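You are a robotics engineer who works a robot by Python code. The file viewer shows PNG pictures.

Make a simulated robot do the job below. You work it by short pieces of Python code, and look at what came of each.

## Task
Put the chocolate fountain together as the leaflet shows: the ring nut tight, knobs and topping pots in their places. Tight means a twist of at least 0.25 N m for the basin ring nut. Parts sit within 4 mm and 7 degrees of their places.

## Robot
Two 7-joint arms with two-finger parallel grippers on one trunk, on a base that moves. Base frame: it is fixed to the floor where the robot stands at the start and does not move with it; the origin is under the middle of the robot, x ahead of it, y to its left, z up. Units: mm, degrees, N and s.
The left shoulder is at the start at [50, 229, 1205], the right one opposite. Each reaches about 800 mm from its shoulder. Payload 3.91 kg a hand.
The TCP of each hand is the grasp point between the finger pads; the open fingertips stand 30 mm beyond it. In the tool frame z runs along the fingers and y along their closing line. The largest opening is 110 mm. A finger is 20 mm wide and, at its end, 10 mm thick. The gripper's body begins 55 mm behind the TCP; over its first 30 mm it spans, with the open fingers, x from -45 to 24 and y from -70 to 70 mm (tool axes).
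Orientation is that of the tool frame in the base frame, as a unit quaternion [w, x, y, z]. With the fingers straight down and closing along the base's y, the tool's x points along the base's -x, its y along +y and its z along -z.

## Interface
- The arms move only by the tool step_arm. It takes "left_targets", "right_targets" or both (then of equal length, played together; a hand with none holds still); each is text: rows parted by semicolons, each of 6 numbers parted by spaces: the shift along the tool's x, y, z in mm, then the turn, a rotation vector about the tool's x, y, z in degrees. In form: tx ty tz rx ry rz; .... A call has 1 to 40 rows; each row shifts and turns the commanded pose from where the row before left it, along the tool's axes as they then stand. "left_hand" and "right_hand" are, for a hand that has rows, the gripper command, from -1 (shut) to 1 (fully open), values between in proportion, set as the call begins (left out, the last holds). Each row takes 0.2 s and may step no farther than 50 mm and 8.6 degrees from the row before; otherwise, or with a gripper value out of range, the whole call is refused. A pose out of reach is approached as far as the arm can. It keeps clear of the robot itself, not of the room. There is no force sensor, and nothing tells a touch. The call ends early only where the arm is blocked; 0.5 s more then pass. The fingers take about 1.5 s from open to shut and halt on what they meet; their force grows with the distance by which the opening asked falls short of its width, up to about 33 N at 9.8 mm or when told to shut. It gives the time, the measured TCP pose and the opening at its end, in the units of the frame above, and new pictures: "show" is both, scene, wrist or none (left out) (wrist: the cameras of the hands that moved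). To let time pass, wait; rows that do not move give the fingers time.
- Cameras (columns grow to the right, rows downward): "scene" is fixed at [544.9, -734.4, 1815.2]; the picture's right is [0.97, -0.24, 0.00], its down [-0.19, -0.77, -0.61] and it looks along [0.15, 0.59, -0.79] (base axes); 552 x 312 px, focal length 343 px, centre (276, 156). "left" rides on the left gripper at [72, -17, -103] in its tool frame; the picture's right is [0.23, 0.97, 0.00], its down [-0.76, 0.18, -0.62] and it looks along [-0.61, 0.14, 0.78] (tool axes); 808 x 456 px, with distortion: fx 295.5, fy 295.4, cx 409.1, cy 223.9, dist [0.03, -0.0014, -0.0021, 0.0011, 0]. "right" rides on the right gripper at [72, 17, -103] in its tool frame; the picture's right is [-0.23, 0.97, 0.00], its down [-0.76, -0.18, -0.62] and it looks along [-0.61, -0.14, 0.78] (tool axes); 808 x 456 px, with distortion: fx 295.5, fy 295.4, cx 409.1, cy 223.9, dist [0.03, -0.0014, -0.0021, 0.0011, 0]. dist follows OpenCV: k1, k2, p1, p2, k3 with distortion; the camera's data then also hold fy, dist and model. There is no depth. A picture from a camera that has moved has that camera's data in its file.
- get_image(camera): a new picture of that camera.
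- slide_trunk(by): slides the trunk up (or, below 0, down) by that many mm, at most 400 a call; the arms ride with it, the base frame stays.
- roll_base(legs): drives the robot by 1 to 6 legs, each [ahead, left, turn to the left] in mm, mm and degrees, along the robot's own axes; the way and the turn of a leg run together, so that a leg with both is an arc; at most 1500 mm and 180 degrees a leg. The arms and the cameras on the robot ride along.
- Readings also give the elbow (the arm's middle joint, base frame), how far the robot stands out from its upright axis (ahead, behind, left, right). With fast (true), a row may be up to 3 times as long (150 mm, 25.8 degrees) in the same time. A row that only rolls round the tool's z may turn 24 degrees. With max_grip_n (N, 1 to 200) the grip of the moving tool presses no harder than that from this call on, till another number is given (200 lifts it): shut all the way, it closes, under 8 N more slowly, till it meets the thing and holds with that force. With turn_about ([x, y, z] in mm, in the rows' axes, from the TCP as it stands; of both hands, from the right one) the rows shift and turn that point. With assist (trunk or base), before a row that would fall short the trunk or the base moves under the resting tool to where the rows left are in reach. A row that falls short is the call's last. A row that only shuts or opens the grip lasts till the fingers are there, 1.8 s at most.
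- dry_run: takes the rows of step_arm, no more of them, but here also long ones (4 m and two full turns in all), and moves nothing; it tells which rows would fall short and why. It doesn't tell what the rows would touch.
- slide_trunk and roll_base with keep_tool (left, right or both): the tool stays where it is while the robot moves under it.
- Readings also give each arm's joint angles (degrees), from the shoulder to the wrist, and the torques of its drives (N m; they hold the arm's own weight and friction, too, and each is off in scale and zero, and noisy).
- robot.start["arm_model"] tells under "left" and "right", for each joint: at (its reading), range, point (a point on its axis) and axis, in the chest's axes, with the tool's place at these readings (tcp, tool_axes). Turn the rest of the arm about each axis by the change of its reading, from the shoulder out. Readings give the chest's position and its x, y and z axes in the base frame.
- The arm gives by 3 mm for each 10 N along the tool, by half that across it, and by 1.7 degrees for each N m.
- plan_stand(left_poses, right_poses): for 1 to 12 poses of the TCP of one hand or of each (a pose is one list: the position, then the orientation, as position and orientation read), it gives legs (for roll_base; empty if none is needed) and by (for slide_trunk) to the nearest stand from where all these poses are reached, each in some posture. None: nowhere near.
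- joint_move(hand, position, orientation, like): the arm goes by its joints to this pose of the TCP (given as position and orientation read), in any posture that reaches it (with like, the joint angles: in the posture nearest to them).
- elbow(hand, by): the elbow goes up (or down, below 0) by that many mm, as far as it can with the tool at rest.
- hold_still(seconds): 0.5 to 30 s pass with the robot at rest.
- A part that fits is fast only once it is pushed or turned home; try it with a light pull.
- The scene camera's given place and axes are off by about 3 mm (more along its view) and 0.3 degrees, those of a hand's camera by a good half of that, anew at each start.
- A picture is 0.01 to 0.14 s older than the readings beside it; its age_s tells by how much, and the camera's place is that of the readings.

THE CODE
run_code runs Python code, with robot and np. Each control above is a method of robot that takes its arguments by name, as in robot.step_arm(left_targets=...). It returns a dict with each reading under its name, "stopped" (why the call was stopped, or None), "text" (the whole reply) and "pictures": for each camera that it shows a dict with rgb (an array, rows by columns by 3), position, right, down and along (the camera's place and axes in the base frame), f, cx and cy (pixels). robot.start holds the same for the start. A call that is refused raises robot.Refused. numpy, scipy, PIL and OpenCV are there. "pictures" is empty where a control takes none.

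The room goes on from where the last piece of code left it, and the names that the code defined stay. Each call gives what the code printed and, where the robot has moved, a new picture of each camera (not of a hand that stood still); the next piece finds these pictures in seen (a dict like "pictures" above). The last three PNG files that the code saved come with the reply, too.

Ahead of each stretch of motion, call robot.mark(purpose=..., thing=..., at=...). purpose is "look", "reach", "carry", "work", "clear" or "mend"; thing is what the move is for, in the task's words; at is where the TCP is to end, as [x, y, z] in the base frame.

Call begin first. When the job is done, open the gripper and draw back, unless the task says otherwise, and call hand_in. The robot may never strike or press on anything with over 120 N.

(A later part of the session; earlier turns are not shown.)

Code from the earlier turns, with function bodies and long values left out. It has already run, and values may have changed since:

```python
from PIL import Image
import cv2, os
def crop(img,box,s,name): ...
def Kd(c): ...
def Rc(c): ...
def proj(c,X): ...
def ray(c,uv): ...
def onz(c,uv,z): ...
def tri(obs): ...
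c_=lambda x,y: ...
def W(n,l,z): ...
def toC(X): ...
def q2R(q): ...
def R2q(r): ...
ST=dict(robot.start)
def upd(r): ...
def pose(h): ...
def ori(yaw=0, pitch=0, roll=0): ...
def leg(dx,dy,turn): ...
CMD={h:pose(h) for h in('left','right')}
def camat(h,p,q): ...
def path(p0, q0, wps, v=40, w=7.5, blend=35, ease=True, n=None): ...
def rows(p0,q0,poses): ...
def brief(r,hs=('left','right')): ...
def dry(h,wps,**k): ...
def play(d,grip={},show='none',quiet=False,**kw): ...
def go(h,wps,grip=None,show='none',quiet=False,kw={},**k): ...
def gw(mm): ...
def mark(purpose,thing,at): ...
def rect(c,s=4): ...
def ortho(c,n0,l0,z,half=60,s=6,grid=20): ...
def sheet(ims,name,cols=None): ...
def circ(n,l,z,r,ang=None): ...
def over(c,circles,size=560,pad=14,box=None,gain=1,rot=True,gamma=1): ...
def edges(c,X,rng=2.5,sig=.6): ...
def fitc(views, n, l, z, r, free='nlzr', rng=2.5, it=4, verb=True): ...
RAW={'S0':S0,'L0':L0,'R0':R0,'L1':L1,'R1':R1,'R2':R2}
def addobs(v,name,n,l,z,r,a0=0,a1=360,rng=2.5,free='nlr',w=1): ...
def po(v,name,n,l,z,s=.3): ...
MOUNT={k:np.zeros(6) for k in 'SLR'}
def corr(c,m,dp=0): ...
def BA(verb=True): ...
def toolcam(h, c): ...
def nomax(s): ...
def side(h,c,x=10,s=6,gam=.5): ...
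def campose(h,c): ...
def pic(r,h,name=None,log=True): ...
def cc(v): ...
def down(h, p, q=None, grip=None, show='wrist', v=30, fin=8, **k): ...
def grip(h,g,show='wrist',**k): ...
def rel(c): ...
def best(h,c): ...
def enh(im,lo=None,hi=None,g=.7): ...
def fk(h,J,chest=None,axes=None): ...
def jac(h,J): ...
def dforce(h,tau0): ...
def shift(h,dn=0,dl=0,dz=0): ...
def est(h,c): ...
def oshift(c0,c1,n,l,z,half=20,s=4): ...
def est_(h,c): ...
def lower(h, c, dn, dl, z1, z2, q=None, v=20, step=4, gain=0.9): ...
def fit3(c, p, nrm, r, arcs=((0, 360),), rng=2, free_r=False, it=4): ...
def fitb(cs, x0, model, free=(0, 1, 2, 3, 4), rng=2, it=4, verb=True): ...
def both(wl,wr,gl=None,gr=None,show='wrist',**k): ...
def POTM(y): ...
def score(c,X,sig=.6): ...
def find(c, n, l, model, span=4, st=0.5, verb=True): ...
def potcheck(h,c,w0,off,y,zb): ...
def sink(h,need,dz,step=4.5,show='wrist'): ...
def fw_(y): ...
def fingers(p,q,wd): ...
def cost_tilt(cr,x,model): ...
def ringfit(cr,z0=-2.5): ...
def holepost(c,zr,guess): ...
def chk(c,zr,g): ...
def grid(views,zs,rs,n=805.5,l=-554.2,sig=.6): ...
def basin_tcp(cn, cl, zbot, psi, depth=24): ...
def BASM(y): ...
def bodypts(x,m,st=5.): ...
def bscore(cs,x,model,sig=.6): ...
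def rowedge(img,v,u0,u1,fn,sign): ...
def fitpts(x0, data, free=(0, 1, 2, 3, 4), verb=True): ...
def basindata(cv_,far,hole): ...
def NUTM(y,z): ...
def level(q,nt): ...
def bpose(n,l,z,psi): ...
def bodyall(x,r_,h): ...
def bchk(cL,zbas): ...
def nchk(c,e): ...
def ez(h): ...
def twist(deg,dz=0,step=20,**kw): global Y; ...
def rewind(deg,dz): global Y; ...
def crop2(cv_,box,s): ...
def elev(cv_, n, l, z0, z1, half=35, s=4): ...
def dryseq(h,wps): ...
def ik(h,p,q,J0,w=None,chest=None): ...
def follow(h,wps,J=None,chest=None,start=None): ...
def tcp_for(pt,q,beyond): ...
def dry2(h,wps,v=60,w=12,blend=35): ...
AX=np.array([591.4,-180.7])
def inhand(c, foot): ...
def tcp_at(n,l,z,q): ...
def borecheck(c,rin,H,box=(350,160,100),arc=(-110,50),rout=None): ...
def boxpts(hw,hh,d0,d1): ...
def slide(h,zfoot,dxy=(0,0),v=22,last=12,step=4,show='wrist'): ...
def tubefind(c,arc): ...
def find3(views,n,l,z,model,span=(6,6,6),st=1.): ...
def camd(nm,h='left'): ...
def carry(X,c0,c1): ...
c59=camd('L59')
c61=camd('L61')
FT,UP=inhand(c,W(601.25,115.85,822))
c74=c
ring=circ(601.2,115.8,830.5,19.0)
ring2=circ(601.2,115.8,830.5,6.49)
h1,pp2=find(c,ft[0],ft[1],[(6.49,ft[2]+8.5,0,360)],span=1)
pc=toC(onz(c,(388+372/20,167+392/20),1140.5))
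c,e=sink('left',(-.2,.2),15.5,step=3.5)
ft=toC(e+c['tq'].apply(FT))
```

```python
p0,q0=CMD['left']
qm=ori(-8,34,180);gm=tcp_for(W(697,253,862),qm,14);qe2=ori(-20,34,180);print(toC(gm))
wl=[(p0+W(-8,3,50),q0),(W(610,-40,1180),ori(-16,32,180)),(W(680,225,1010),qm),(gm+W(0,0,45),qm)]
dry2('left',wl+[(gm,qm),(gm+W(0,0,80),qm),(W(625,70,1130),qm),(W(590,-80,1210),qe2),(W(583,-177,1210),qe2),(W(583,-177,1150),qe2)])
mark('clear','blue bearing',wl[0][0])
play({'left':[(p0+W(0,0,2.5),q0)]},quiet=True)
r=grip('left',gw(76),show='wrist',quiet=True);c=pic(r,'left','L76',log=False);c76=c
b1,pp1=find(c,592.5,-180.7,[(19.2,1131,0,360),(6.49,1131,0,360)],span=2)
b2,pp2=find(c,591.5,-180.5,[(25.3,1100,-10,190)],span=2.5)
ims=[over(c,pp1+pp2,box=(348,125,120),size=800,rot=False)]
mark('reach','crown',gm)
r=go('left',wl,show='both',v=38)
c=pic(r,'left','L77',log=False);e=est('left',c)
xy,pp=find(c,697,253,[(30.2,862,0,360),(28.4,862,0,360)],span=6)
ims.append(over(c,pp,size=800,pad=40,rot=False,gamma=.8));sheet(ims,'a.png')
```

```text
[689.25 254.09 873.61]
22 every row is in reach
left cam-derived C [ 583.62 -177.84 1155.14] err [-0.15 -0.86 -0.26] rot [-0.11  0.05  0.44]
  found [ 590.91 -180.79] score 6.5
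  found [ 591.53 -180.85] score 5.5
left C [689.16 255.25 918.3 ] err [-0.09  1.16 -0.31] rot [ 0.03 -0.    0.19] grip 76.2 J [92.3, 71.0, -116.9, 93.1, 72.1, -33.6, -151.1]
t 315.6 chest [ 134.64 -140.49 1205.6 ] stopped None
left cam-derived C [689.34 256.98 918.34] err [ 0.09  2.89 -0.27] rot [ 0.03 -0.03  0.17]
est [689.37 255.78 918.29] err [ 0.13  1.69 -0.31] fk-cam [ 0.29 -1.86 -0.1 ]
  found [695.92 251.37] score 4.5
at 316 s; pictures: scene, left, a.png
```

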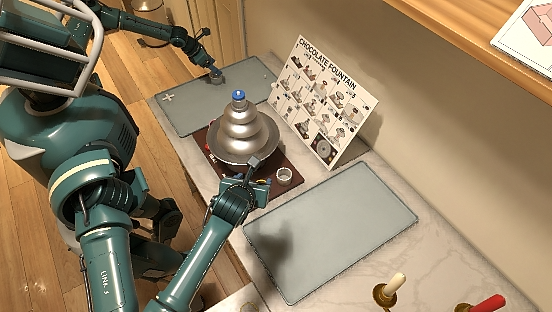

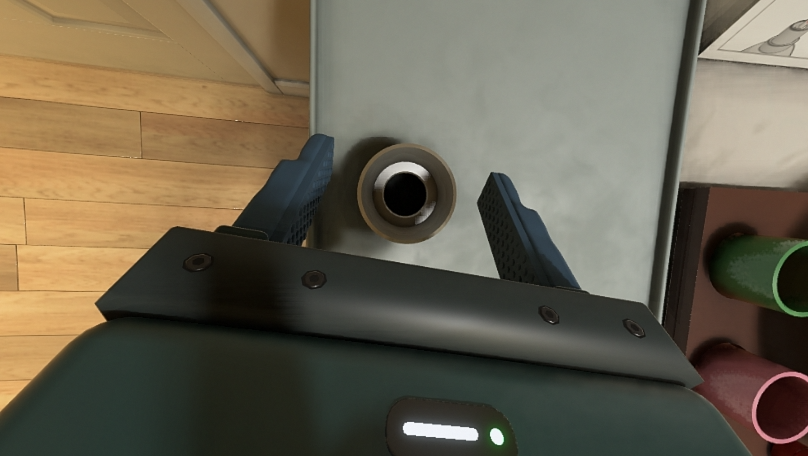

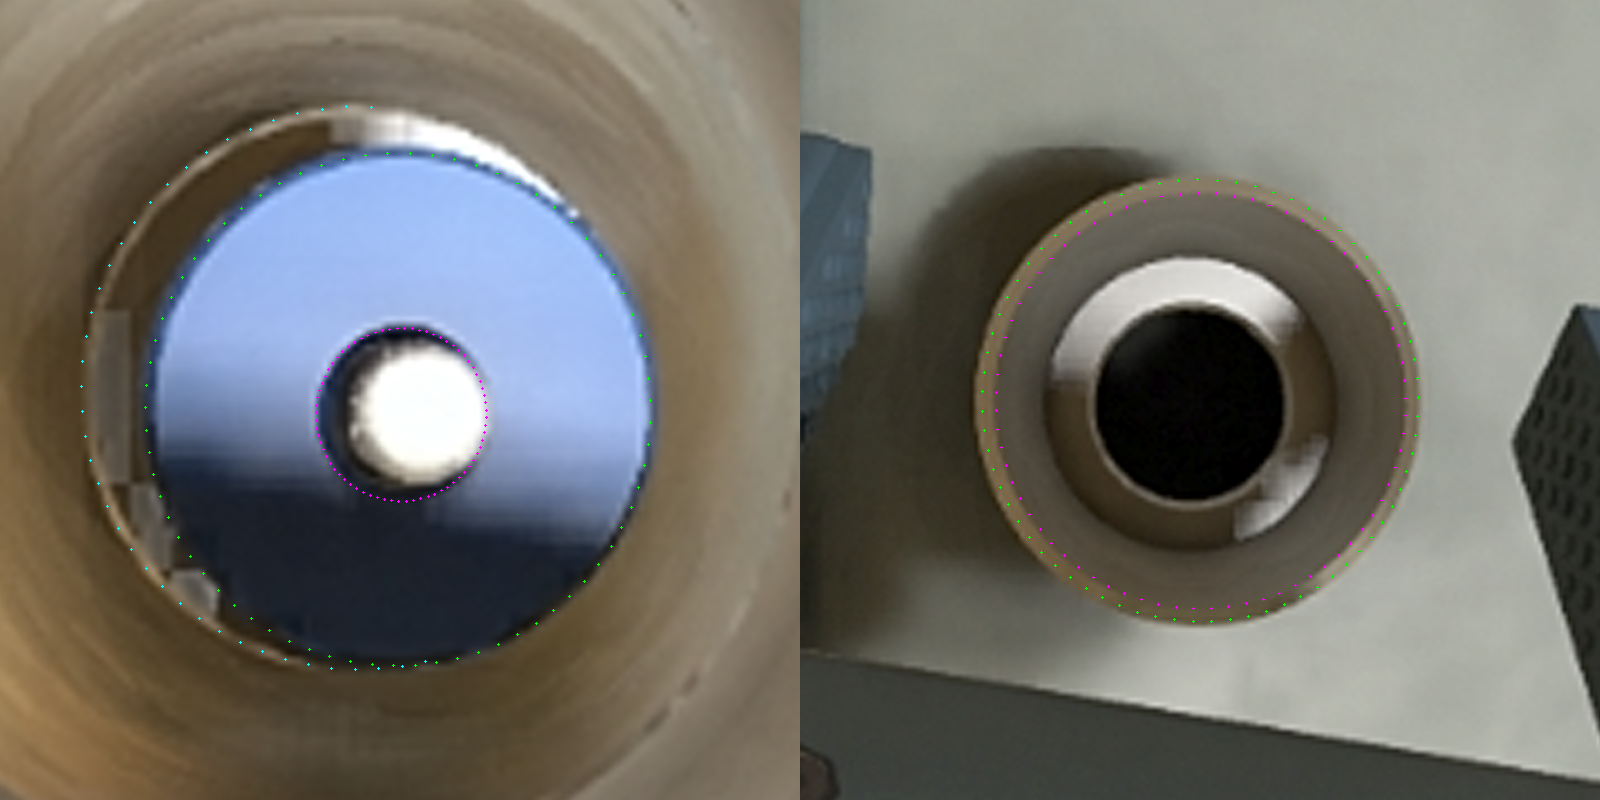

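```python
c77=c
a=fitc([c77],695.9,251.7,862,30.7,free='nlr',rng=1.5)
cw=fitc([c77,(c59,-150,150),(c61,-180,40)],696.5,252.5,862.5,30.7,free='nlzr',rng=2)
gm=gm+W(-1,-2.7,0.5)
r=down('left',gm,qm,grip=gw(74),show='wrist')
c=pic(r,'left','L78',log=False);e=est('left',c)
xy,pp=find(c,695.9,251.7,[(a[3],862,0,360),(13.8,848,0,360)],span=3)
cw2=fitc([c77,c],*xy,862,a[3],free='nlzr',rng=1.5)
o=c['tq'].inv().apply(W(xy[0],xy[1],862)-c['tp']);print('axis point in tool',o)
sheet([over(c,pp,size=800,pad=40,rot=False,gamma=.8),over(c59,[cw],size=800,pad=25,rot=False,gamma=.8)],'a.png')
```

```text
fit n 695.8 l 251.7 z 862.0 r 30.82 res [(89, 0.05)]
  fit n 695.7 l 252.1 z 864.9 r 30.29 res [(90, 0.08), (65, 0.31), (53, 0.37)]
left C [687.62 252.92 871.6 ] err [-0.63  1.53 -2.51] rot [-0.11 -0.11  0.16] grip 74.0 J [86.7, 67.2, -119.3, 89.2, 66.7, -26.6, -145.0]
t 316.7 chest [ 134.45 -140.43 1207.4 ] stopped None
left cam-derived C [688.23 252.96 872.46] err [-0.02  1.57 -1.65] rot [-0.06 -0.07  0.2 ]
est [687.97 252.54 871.88] err [-0.28  1.15 -2.23] fk-cam [-0.16 -1.22 -0.88]
  found [695.41 250.63] score 5.2
  fit n 695.3 l 253.1 z 881.7 r 26.74 res [(71, 0.45), (88, 0.09)]
axis point in tool [ 0.3   1.33 12.83]
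at 317 s; pictures: scene, left, a.png
```

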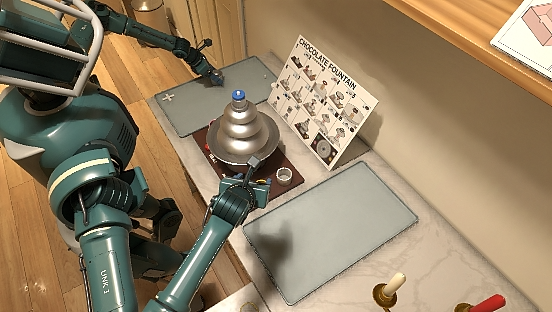

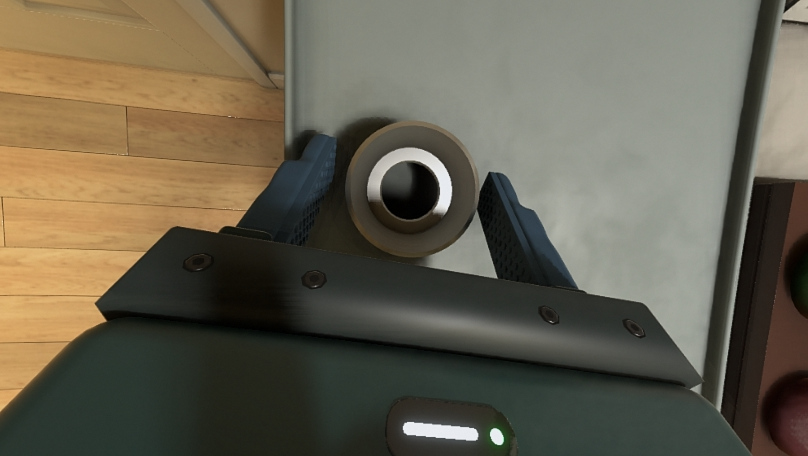

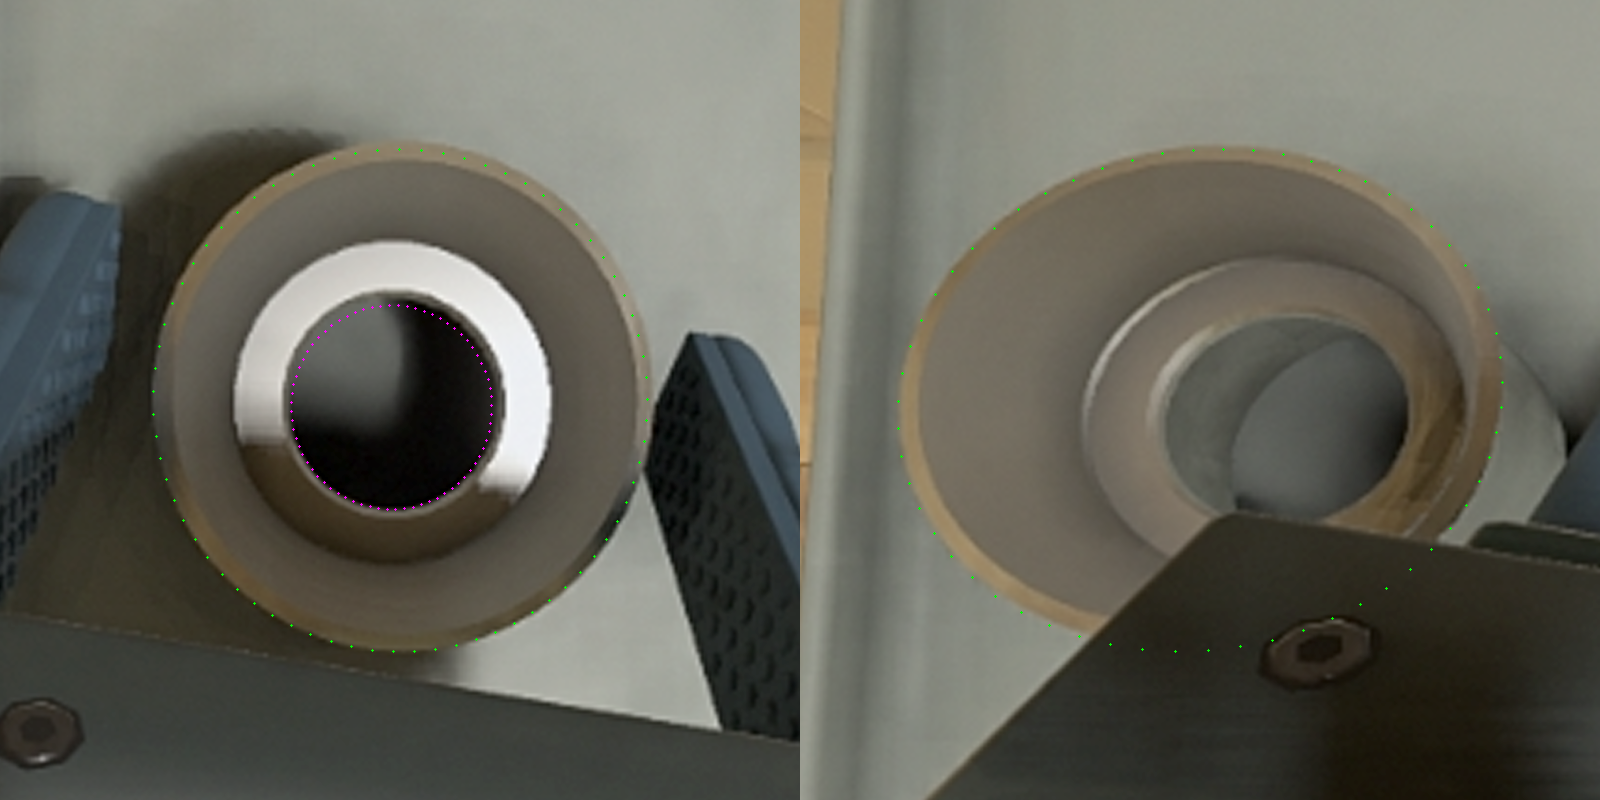

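```python
r=grip('left',-1,show='wrist');c=pic(r,'left','L79',log=False);e=est('left',c);c79=c
xy,_=find(c,695.6,251.5,[(30.35,865.3,0,360)],span=2.5)
f1=fitc([c],*xy,865.3,30.35,free='nlr',rng=1.2)
f2=fitc([c],*xy,850,21.5,free='nlr',rng=2);f3=fitc([c],*xy,849,14.2,free='nlr',rng=1.5)
# heights of the inner rings from the oblique view
g2=fitc([(c59,-20,200)],696.5,252.3,850,f2[3],free='z',rng=3);g3=fitc([(c59,-20,200)],696.5,252.3,849,f3[3],free='z',rng=3);g1=fitc([(c59,-150,150)],696.5,252.3,865,f1[3],free='nlz',rng=2)
sheet([over(c,[f1,f2,f3],size=800,pad=25,rot=False,gamma=.8),over(c59,[g1,g2,g3],size=800,pad=10,rot=False,gamma=.8)],'a.png')
```

```text
left C [687.58 252.83 871.7 ] err [-0.67  1.44 -2.41] rot [-0.11 -0.11  0.16] grip 57.3 J [86.7, 67.2, -119.3, 89.2, 66.7, -26.6, -145.0]
t 317.8 chest [ 134.36 -140.39 1207.4 ] stopped None
left cam-derived C [688.23 252.85 872.56] err [-0.02  1.46 -1.54] rot [-0.07 -0.09  0.19]
est [687.93 252.48 871.95] err [-0.32  1.09 -2.16] fk-cam [-0.26 -1.08 -0.98]
  found [695.97 251.37] score 5.3
  fit n 695.9 l 251.3 z 865.3 r 30.50 res [(87, 0.07)]
  fit n 695.8 l 251.0 z 850.0 r 21.63 res [(90, 0.13)]
  fit n 696.2 l 251.3 z 849.0 r 14.29 res [(79, 0.2)]
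  fit n 696.5 l 252.3 z 851.2 r 21.63 res [(37, 0.12)]
  fit n 696.5 l 252.3 z 848.3 r 14.29 res [(52, 0.11)]
  fit n 696.5 l 252.6 z 863.9 r 30.50 res [(65, 0.08)]
at 318 s; pictures: scene, left, a.png
```

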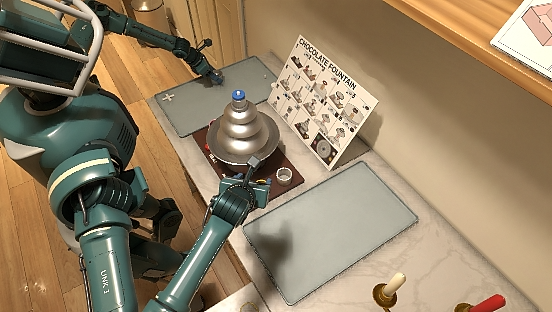

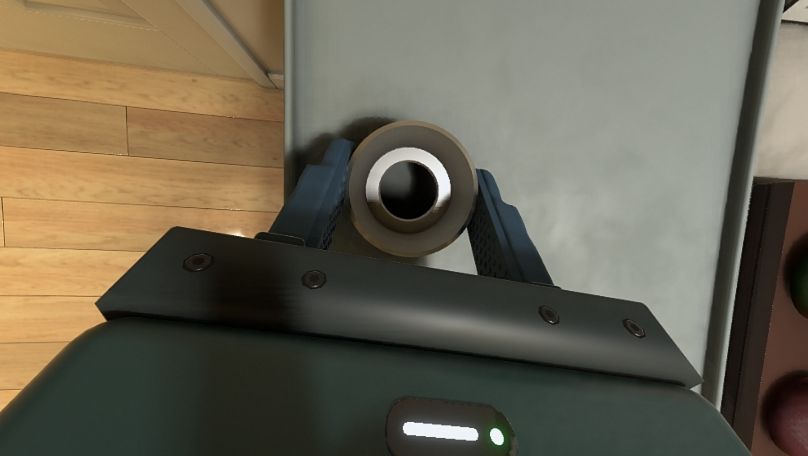

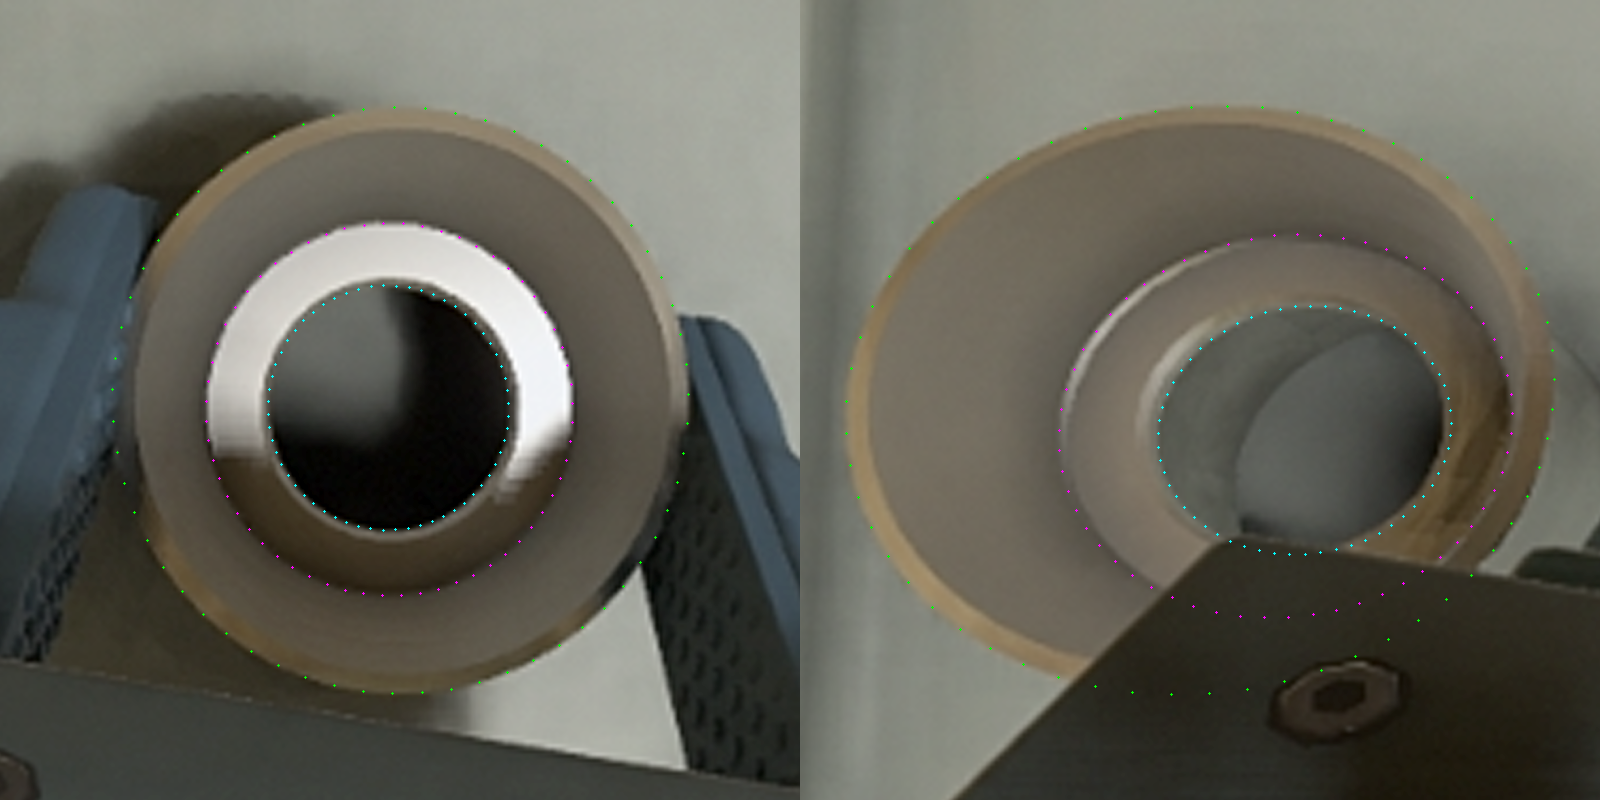

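```python
FT,UP=inhand(c,W(695.95,251.25,821.8))
ring=circ(695.9,251.3,865.3,30.5);ring2=circ(695.8,251.0,850,21.63);rimp=circ(696.2,251.3,849,14.29)
qe2=ori(-20,34,180);tgt=np.array([590.6,-180.3])
wps=[(gm+W(0,0,85),qm),(W(628,70,1135),ori(-14,34,180)),(tcp_at(596,-85,1163,qe2),qe2),(tcp_at(*tgt,1163,qe2),qe2),(tcp_at(*tgt,1137.5,qe2),qe2)]
dry2('left',wps+[(tcp_at(*AX,1100,qe2),qe2)])
mark('carry','crown',tcp_at(*tgt,1105,qe2))
r=go('left',wps,show='wrist',v=32)
c=pic(r,'left','L80',log=False);e=est('left',c)
ft=toC(c['tp']+c['tq'].apply(FT));print('foot',ft)
b1,pp1=find(c,591.2,-180.5,[(6.49,1131,0,360)],span=3.5)
p1,pp2=find(c,*b1,[(4.4,1140.3,0,360)],span=1.5)
print('need',b1-ft[:2])
sheet([over(c,[carry(X,c79,c) for X in(ring,ring2,rimp)]+pp1,box=(335,112,155),size=900,rot=False),over(c,pp1+pp2,box=(378,160,60),size=900,rot=False)],'a.png')
```

```text
12 every row is in reach
left C [ 583.24 -178.37 1188.5 ] err [-0.21 -1.18  0.22] rot [-0.09 -0.17 -0.19] grip 57.3 J [122.2, 19.5, -97.2, 107.5, 87.3, -73.5, -106.1]
t 322.5 chest [ 133.99 -139.63 1203.9 ] stopped None
left cam-derived C [ 583.7  -176.73 1188.56] err [0.24 0.45 0.28] rot [-0.14 -0.21  0.03]
est [ 583.51 -177.53 1188.62] err [ 0.06 -0.35  0.35] fk-cam [-0.1  -0.77  0.26]
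foot [ 591.03 -179.97 1137.82]
  found [ 592.08 -179.75] score 6.2
  found [ 591.98 -180.09] score 7.1
need [1.05 0.21]
at 322 s; pictures: scene, left, a.png
```

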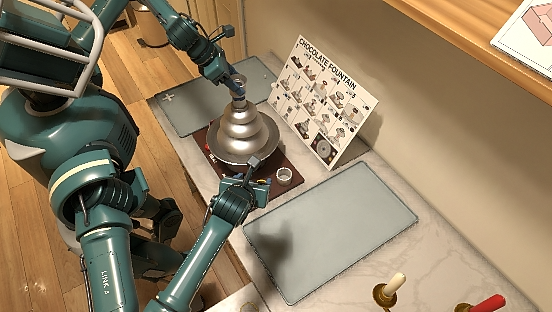

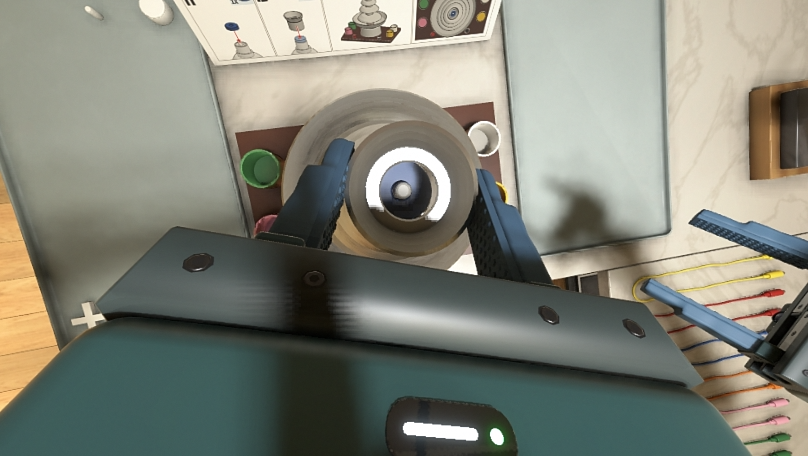

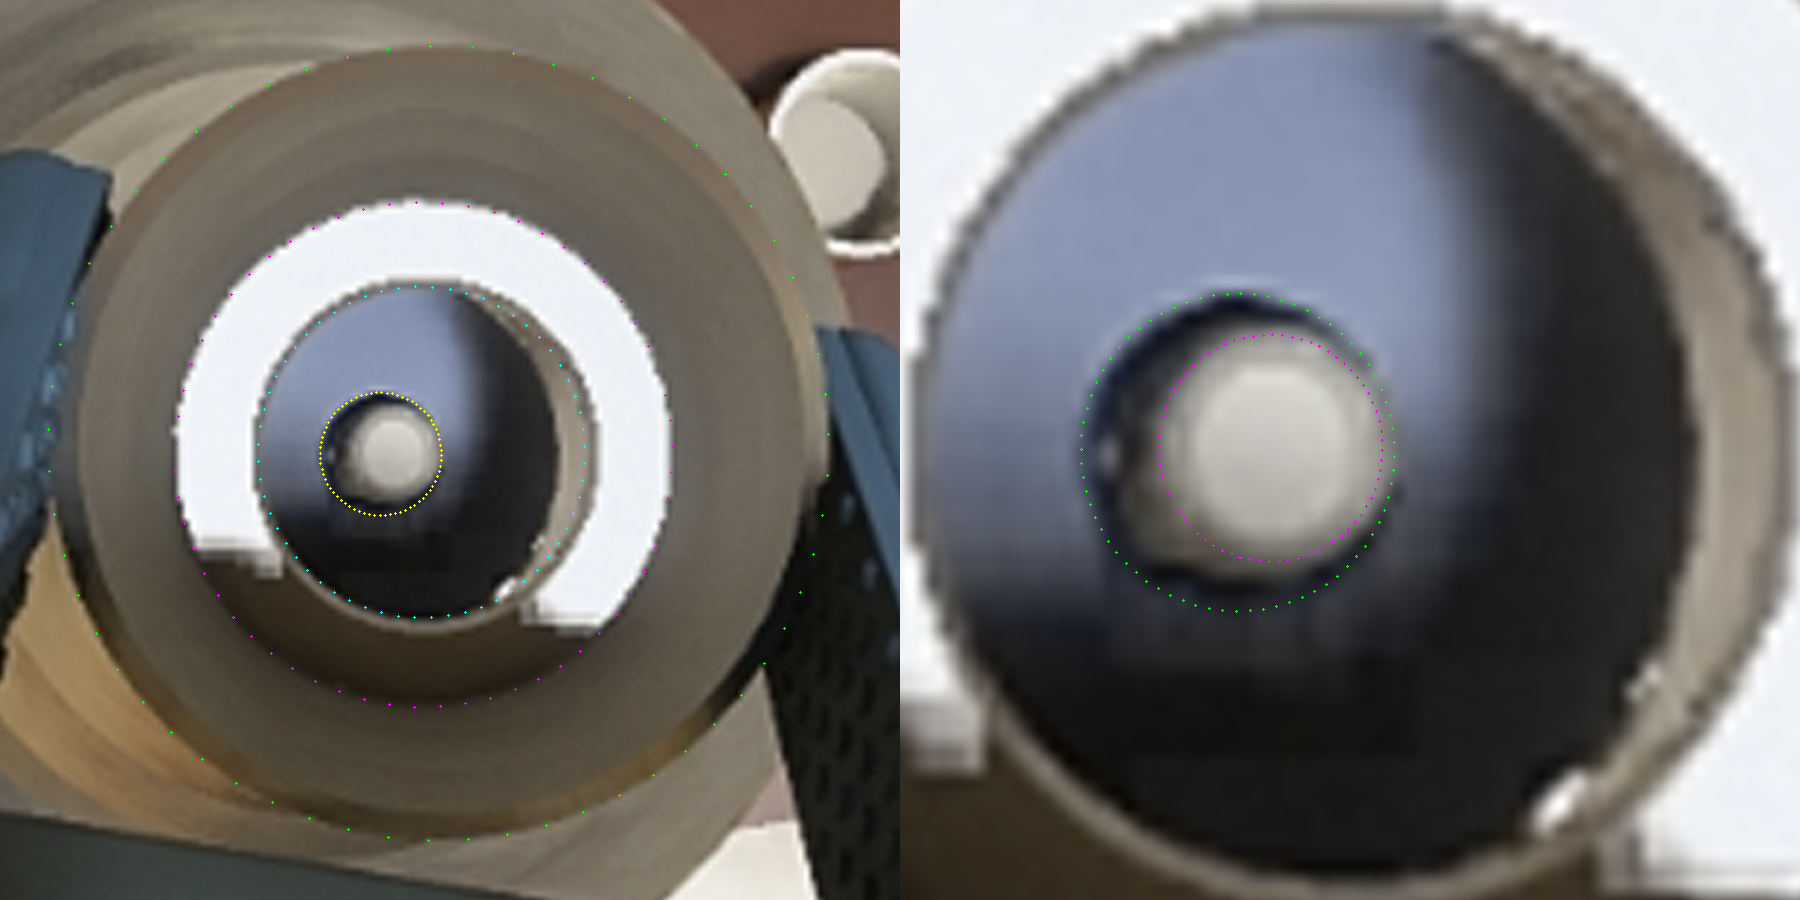

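```python
def crownchk(c):
    ft=toC(c['tp']+c['tq'].apply(FT))
    b1,pp1=find(c,591.8,-180.2,[(6.49,1131,0,360)],span=3,verb=False)
    r1,_=find(c,ft[0],ft[1],[(30.5,ft[2]+43.5,0,360)],span=1.5,verb=False);r2,_=find(c,ft[0],ft[1],[(21.63,ft[2]+28.2,0,360)],span=1.5,verb=False)
    print('foot',ft,'rim',r1,'ledge',r2,'bearing',b1,'need',b1-ft[:2])
    return ft,b1,r1,r2,over(c,[carry(X,c79,c) for X in(ring,ring2,rimp)]+pp1,box=(335,112,155),size=800,rot=False)
c,e=sink('left',(1.0,0.0),12.5,step=3.5)
ft,b1,r1,r2,im=crownchk(c);sheet([im],'a.png')
```

```text
left C [ 585.47 -177.13 1174.6 ] err [ 1.02  0.06 -1.18] rot [-0.02 -0.19 -0.04] grip 57.3 J [120.9, 19.4, -98.2, 108.3, 85.4, -72.7, -104.9]
t 323.8 chest [ 134.08 -139.66 1203.8 ] stopped None
left cam-derived C [ 584.62 -176.29 1175.54] err [ 0.16  0.9  -0.23] rot [-0.06 -0.15  0.07]
est [ 585.16 -176.97 1174.97] err [ 0.7   0.21 -0.8 ] fk-cam [ 0.77 -1.21 -0.76]
hand pushes: F [-1.63 -1.8  -0.75] M [ 0.28 -0.58  0.38]
foot [ 591.9  -179.45 1124.79] rim [ 591.85 -179.48] ledge [ 591.78 -179.58] bearing [ 591.32 -179.01] need [-0.58  0.44]
at 324 s; pictures: scene, left, a.png
```

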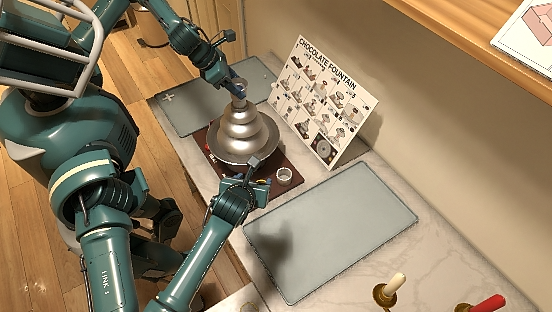

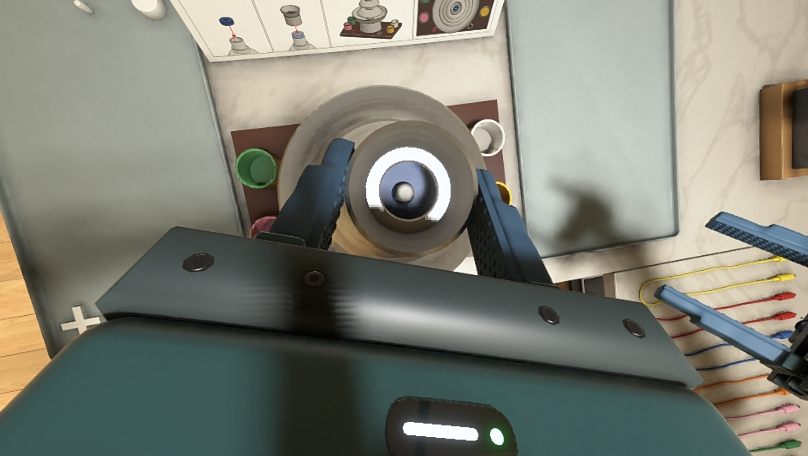

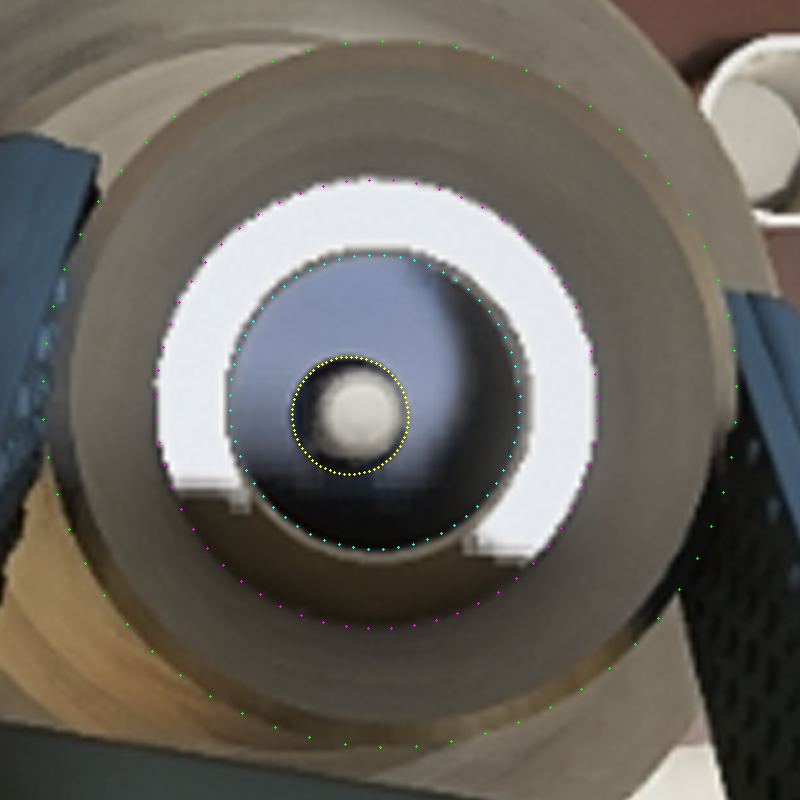

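```python
c,e=sink('left',(-.2,0.2),8,step=3.5)
ft,b1,r1,r2,im=crownchk(c);ims=[im]
lag=e[2]-CMD['left'][0][2]
if lag<1.8 and np.linalg.norm(r2-ft[:2])<.5:
    c,e=sink('left',(b1-ft[:2])*.4,15.5,step=3.5)
    ft,b1,r1,r2,im=crownchk(c);ims.append(im)
sheet(ims,'a.png')
```

```text
left C [ 585.19 -179.46 1166.8 ] err [ 0.94 -2.48 -0.98] rot [-0.05 -0.18  0.07] grip 57.3 J [120.3, 19.2, -98.7, 108.8, 84.4, -72.3, -104.0]
t 324.9 chest [ 134.05 -139.76 1203.8 ] stopped None
left cam-derived C [ 584.29 -178.46 1167.64] err [ 0.04 -1.47 -0.14] rot [-0.04 -0.16  0.07]
est [ 584.82 -178.8  1167.38] err [ 0.57 -1.81 -0.4 ] fk-cam [ 0.69 -0.01  0.06]
hand pushes: F [ 0.01  0.39 -0.32] M [-0.17  0.   -0.11]
foot [ 591.58 -181.6  1116.88] rim [ 591.5  -181.64] ledge [ 591.4  -181.71] bearing [ 591.6  -180.19] need [0.02 1.41]
left C [ 583.71 -176.73 1154.  ] err [-0.56 -0.31  1.72] rot [-0.24 -0.38  0.03] grip 57.4 J [119.7, 19.4, -100.6, 110.6, 82.3, -70.6, -101.9]
t 326.4 chest [ 133.7  -139.85 1205.2 ] stopped None
left cam-derived C [ 582.9  -176.13 1154.36] err [-1.36  0.29  2.09] rot [-0.25 -0.4  -0.01]
est [ 583.28 -176.54 1153.95] err [-0.98 -0.12  1.68] fk-cam [ 0.34 -0.64 -0.87]
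hand pushes: F [-0.37  3.3  -4.04] M [-0.3  -0.   -0.24]
foot [ 590.4  -179.47 1103.65] rim [ 590.2  -179.39] ledge [ 590.21 -179.57] bearing [ 590.96 -179.74] need [ 0.56 -0.27]
at 327 s; pictures: scene, left, a.png
```

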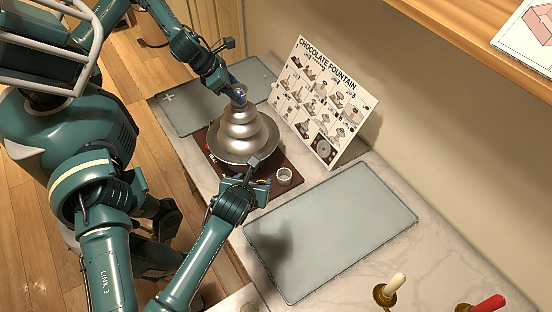

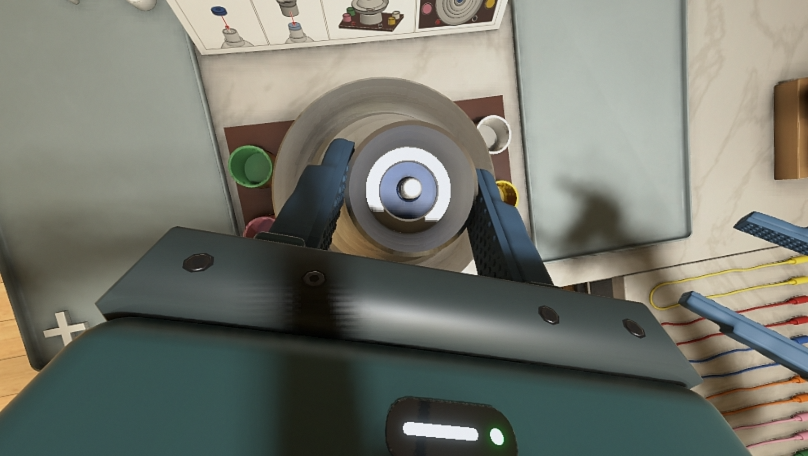

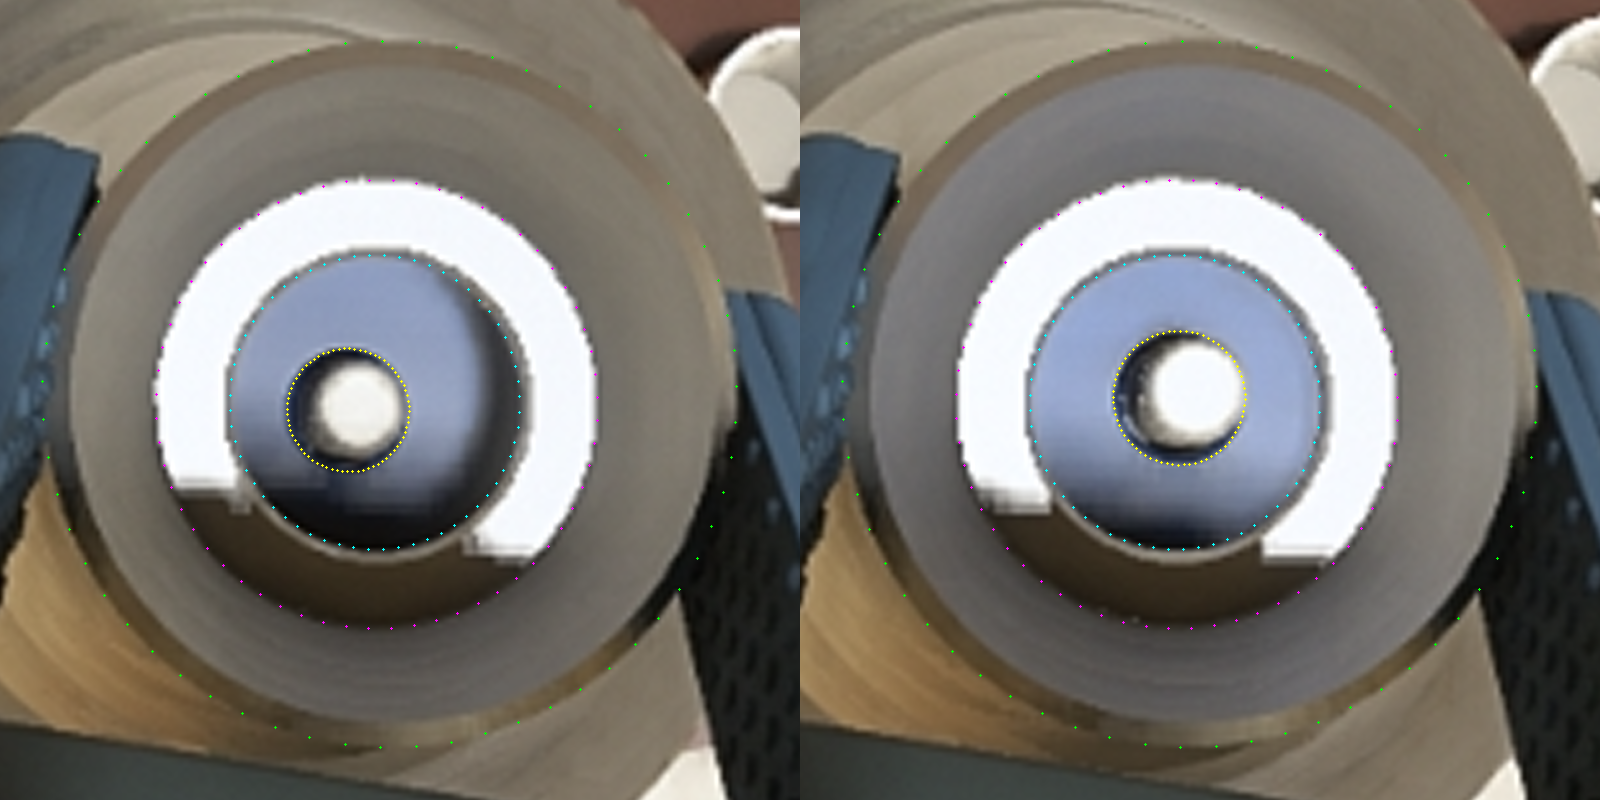

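```python
mark('work','crown',CMD['left'][0]+W(0,0,1))
z0=ez('left');tau0=np.array(ST['left_joint torques'])
r=play({'left':[(shift('left',.3,0,-2.2),qe2),(shift('left',.3,0,-4.5),qe2)]},show='wrist')
c=pic(r,'left',log=False);e=est('left',c);dforce('left',tau0);print('z before',z0,'after',ez('left'))
ft,b1,r1,r2,im=crownchk(c);sheet([im],'a.png')
```

```text
left C [ 584.52 -177.75 1153.8 ] err [-0.04 -1.33  6.02] rot [-0.49 -0.68  0.11] grip 57.4 J [119.5, 19.6, -100.6, 110.7, 81.7, -70.4, -101.7]
t 327.1 chest [ 133.13 -139.97 1205.4 ] stopped None
left cam-derived C [ 583.95 -176.03 1155.39] err [-0.61  0.39  7.62] rot [-0.47 -0.67  0.15]
est [ 584.21 -176.81 1154.34] err [-0.35 -0.39  6.56] fk-cam [ 0.22 -0.63 -1.58]
hand pushes: F [ 1.71 -4.77 -8.88] M [0.85 0.25 0.47]
z before 1153.7494919654712 after 1153.8092051009385
foot [ 591.69 -179.54 1104.73] rim [ 591.25 -179.26] ledge [ 591.23 -179.48] bearing [ 592.08 -179.86] need [ 0.39 -0.31]
at 327 s; pictures: scene, a.png
```

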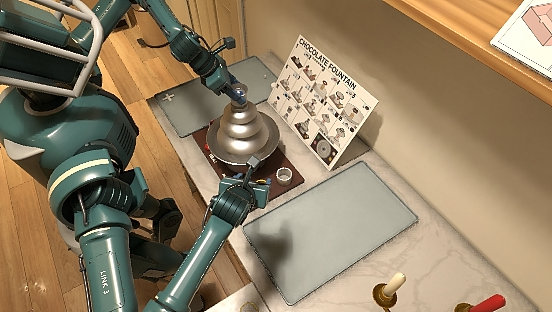

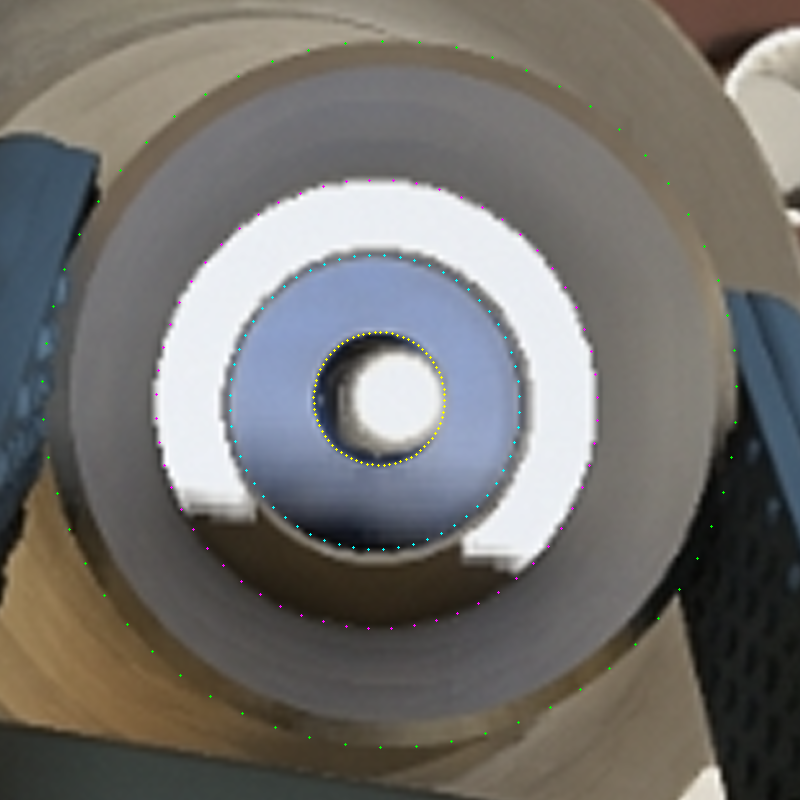

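```python
p0,q0=CMD['left']
qend=ori(-32,46,180);pend=W(535,0,1200)
wl=[(p0+W(-14,5,62),q0),(pend,qend)]
dry2('left',wl)
mark('clear','crown',pend)
play({'left':[(p0+W(0,0,3),q0),(p0+W(0,0,5.7),q0)]},quiet=True)
r=grip('left',gw(88),show='wrist',quiet=True);c=pic(r,'left','L81',log=False);c81=c
ft,b1,r1,r2,im=crownchk(c)
r=go('left',wl,show='both',v=36)
c=pic(r,'left','L82',log=False);c82=c
sc=corr(r['pictures']['scene'],MOUNT['S'])
sheet([im,elev(sc,*AX,780,1200,half=140,s=1.9),elev(c,*AX,780,1200,half=140,s=1.9)],'a.png')
```

```text
4 every row is in reach
left cam-derived C [ 584.48 -176.11 1152.76] err [-0.08  0.31 -0.72] rot [-0.07 -0.06  0.06]
foot [ 591.68 -179.28 1101.99] rim [ 591.17 -180.22] ledge [ 591.07 -180.59] bearing [ 591.59 -180.7 ] need [-0.09 -1.42]
left C [ 533.71    0.38 1197.7 ] err [-1.29  0.38 -2.3 ] rot [-0.37  0.1   0.27] grip 88.3 J [124.1, 66.4, -95.0, 138.2, 85.2, -64.7, -130.0]
t 330.8 chest [ 133.02 -141.2  1203.5 ] stopped None
left cam-derived C [ 533.3     0.84 1198.79] err [-1.7   0.84 -1.21] rot [-0.3   0.07  0.3 ]
at 331 s; pictures: scene, left
```

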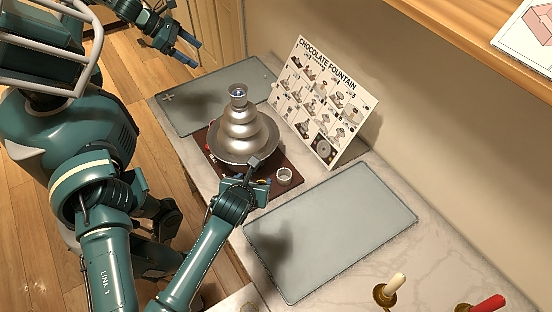

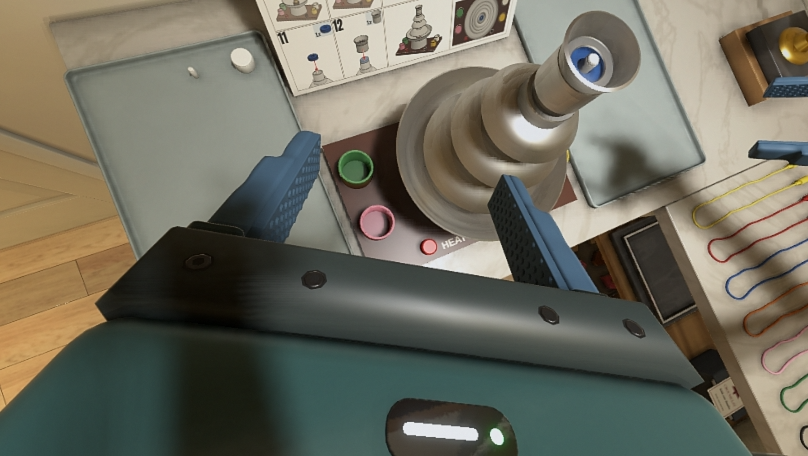

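```python
c=c82
fs=[]
for nm,z,r_,arc in[('crown rim',1147,30.5,(0,360)),('crown foot',1103,24.8,(60,160)),('small collar',1097,25.9,(50,160)),('small rim',1058,52.5,(20,150)),('medium rim',1013,68.3,(20,150)),('large rim',954,86.5,(20,140)),('basin rim',952,122.5,(20,140))]:
    print(nm,end=' ');fs.append(fitc([(c,*arc)],591.3,-180.4,z,r_,free='z',rng=2.5))
r_=robot.get_image(camera='right');cR=corr(r_['pictures']['right'],MOUNT['R'])
sheet([over(c,fs,box=(380,-10,280),size=950,rot=False,gamma=.85),Image.fromarray(cv2.resize(sc['rgb'][70:215,175:320],(950,950),interpolation=cv2.INTER_CUBIC))],'a.png')
lf=Image.fromarray(rect(cc('L45'),4)).crop((690,790,1684,1200))
sheet([lf,Image.fromarray(cR['rgb']),ortho(c81,591,-180,874,half=220,s=1.1,grid=0),Image.fromarray(RAW['L81']['rgb'])],'b.png',2)
```

```text
crown rim   fit n 591.3 l -180.4 z 1147.6 r 30.50 res [(43, 0.45)]
crown foot   fit n 591.3 l -180.4 z 1102.4 r 24.80 res [(24, 0.3)]
small collar   fit n 591.3 l -180.4 z 1098.8 r 25.90 res [(28, 0.1)]
small rim   fit n 591.3 l -180.4 z 1063.9 r 52.50 res [(29, 0.11)]
medium rim   fit n 591.3 l -180.4 z 1017.4 r 68.30 res [(28, 0.12)]
large rim   fit n 591.3 l -180.4 z 958.3 r 86.50 res [(29, 0.09)]
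basin rim   fit n 591.3 l -180.4 z 956.7 r 122.50 res [(30, 0.12)]
at 331 s; pictures: a.png, b.png
```

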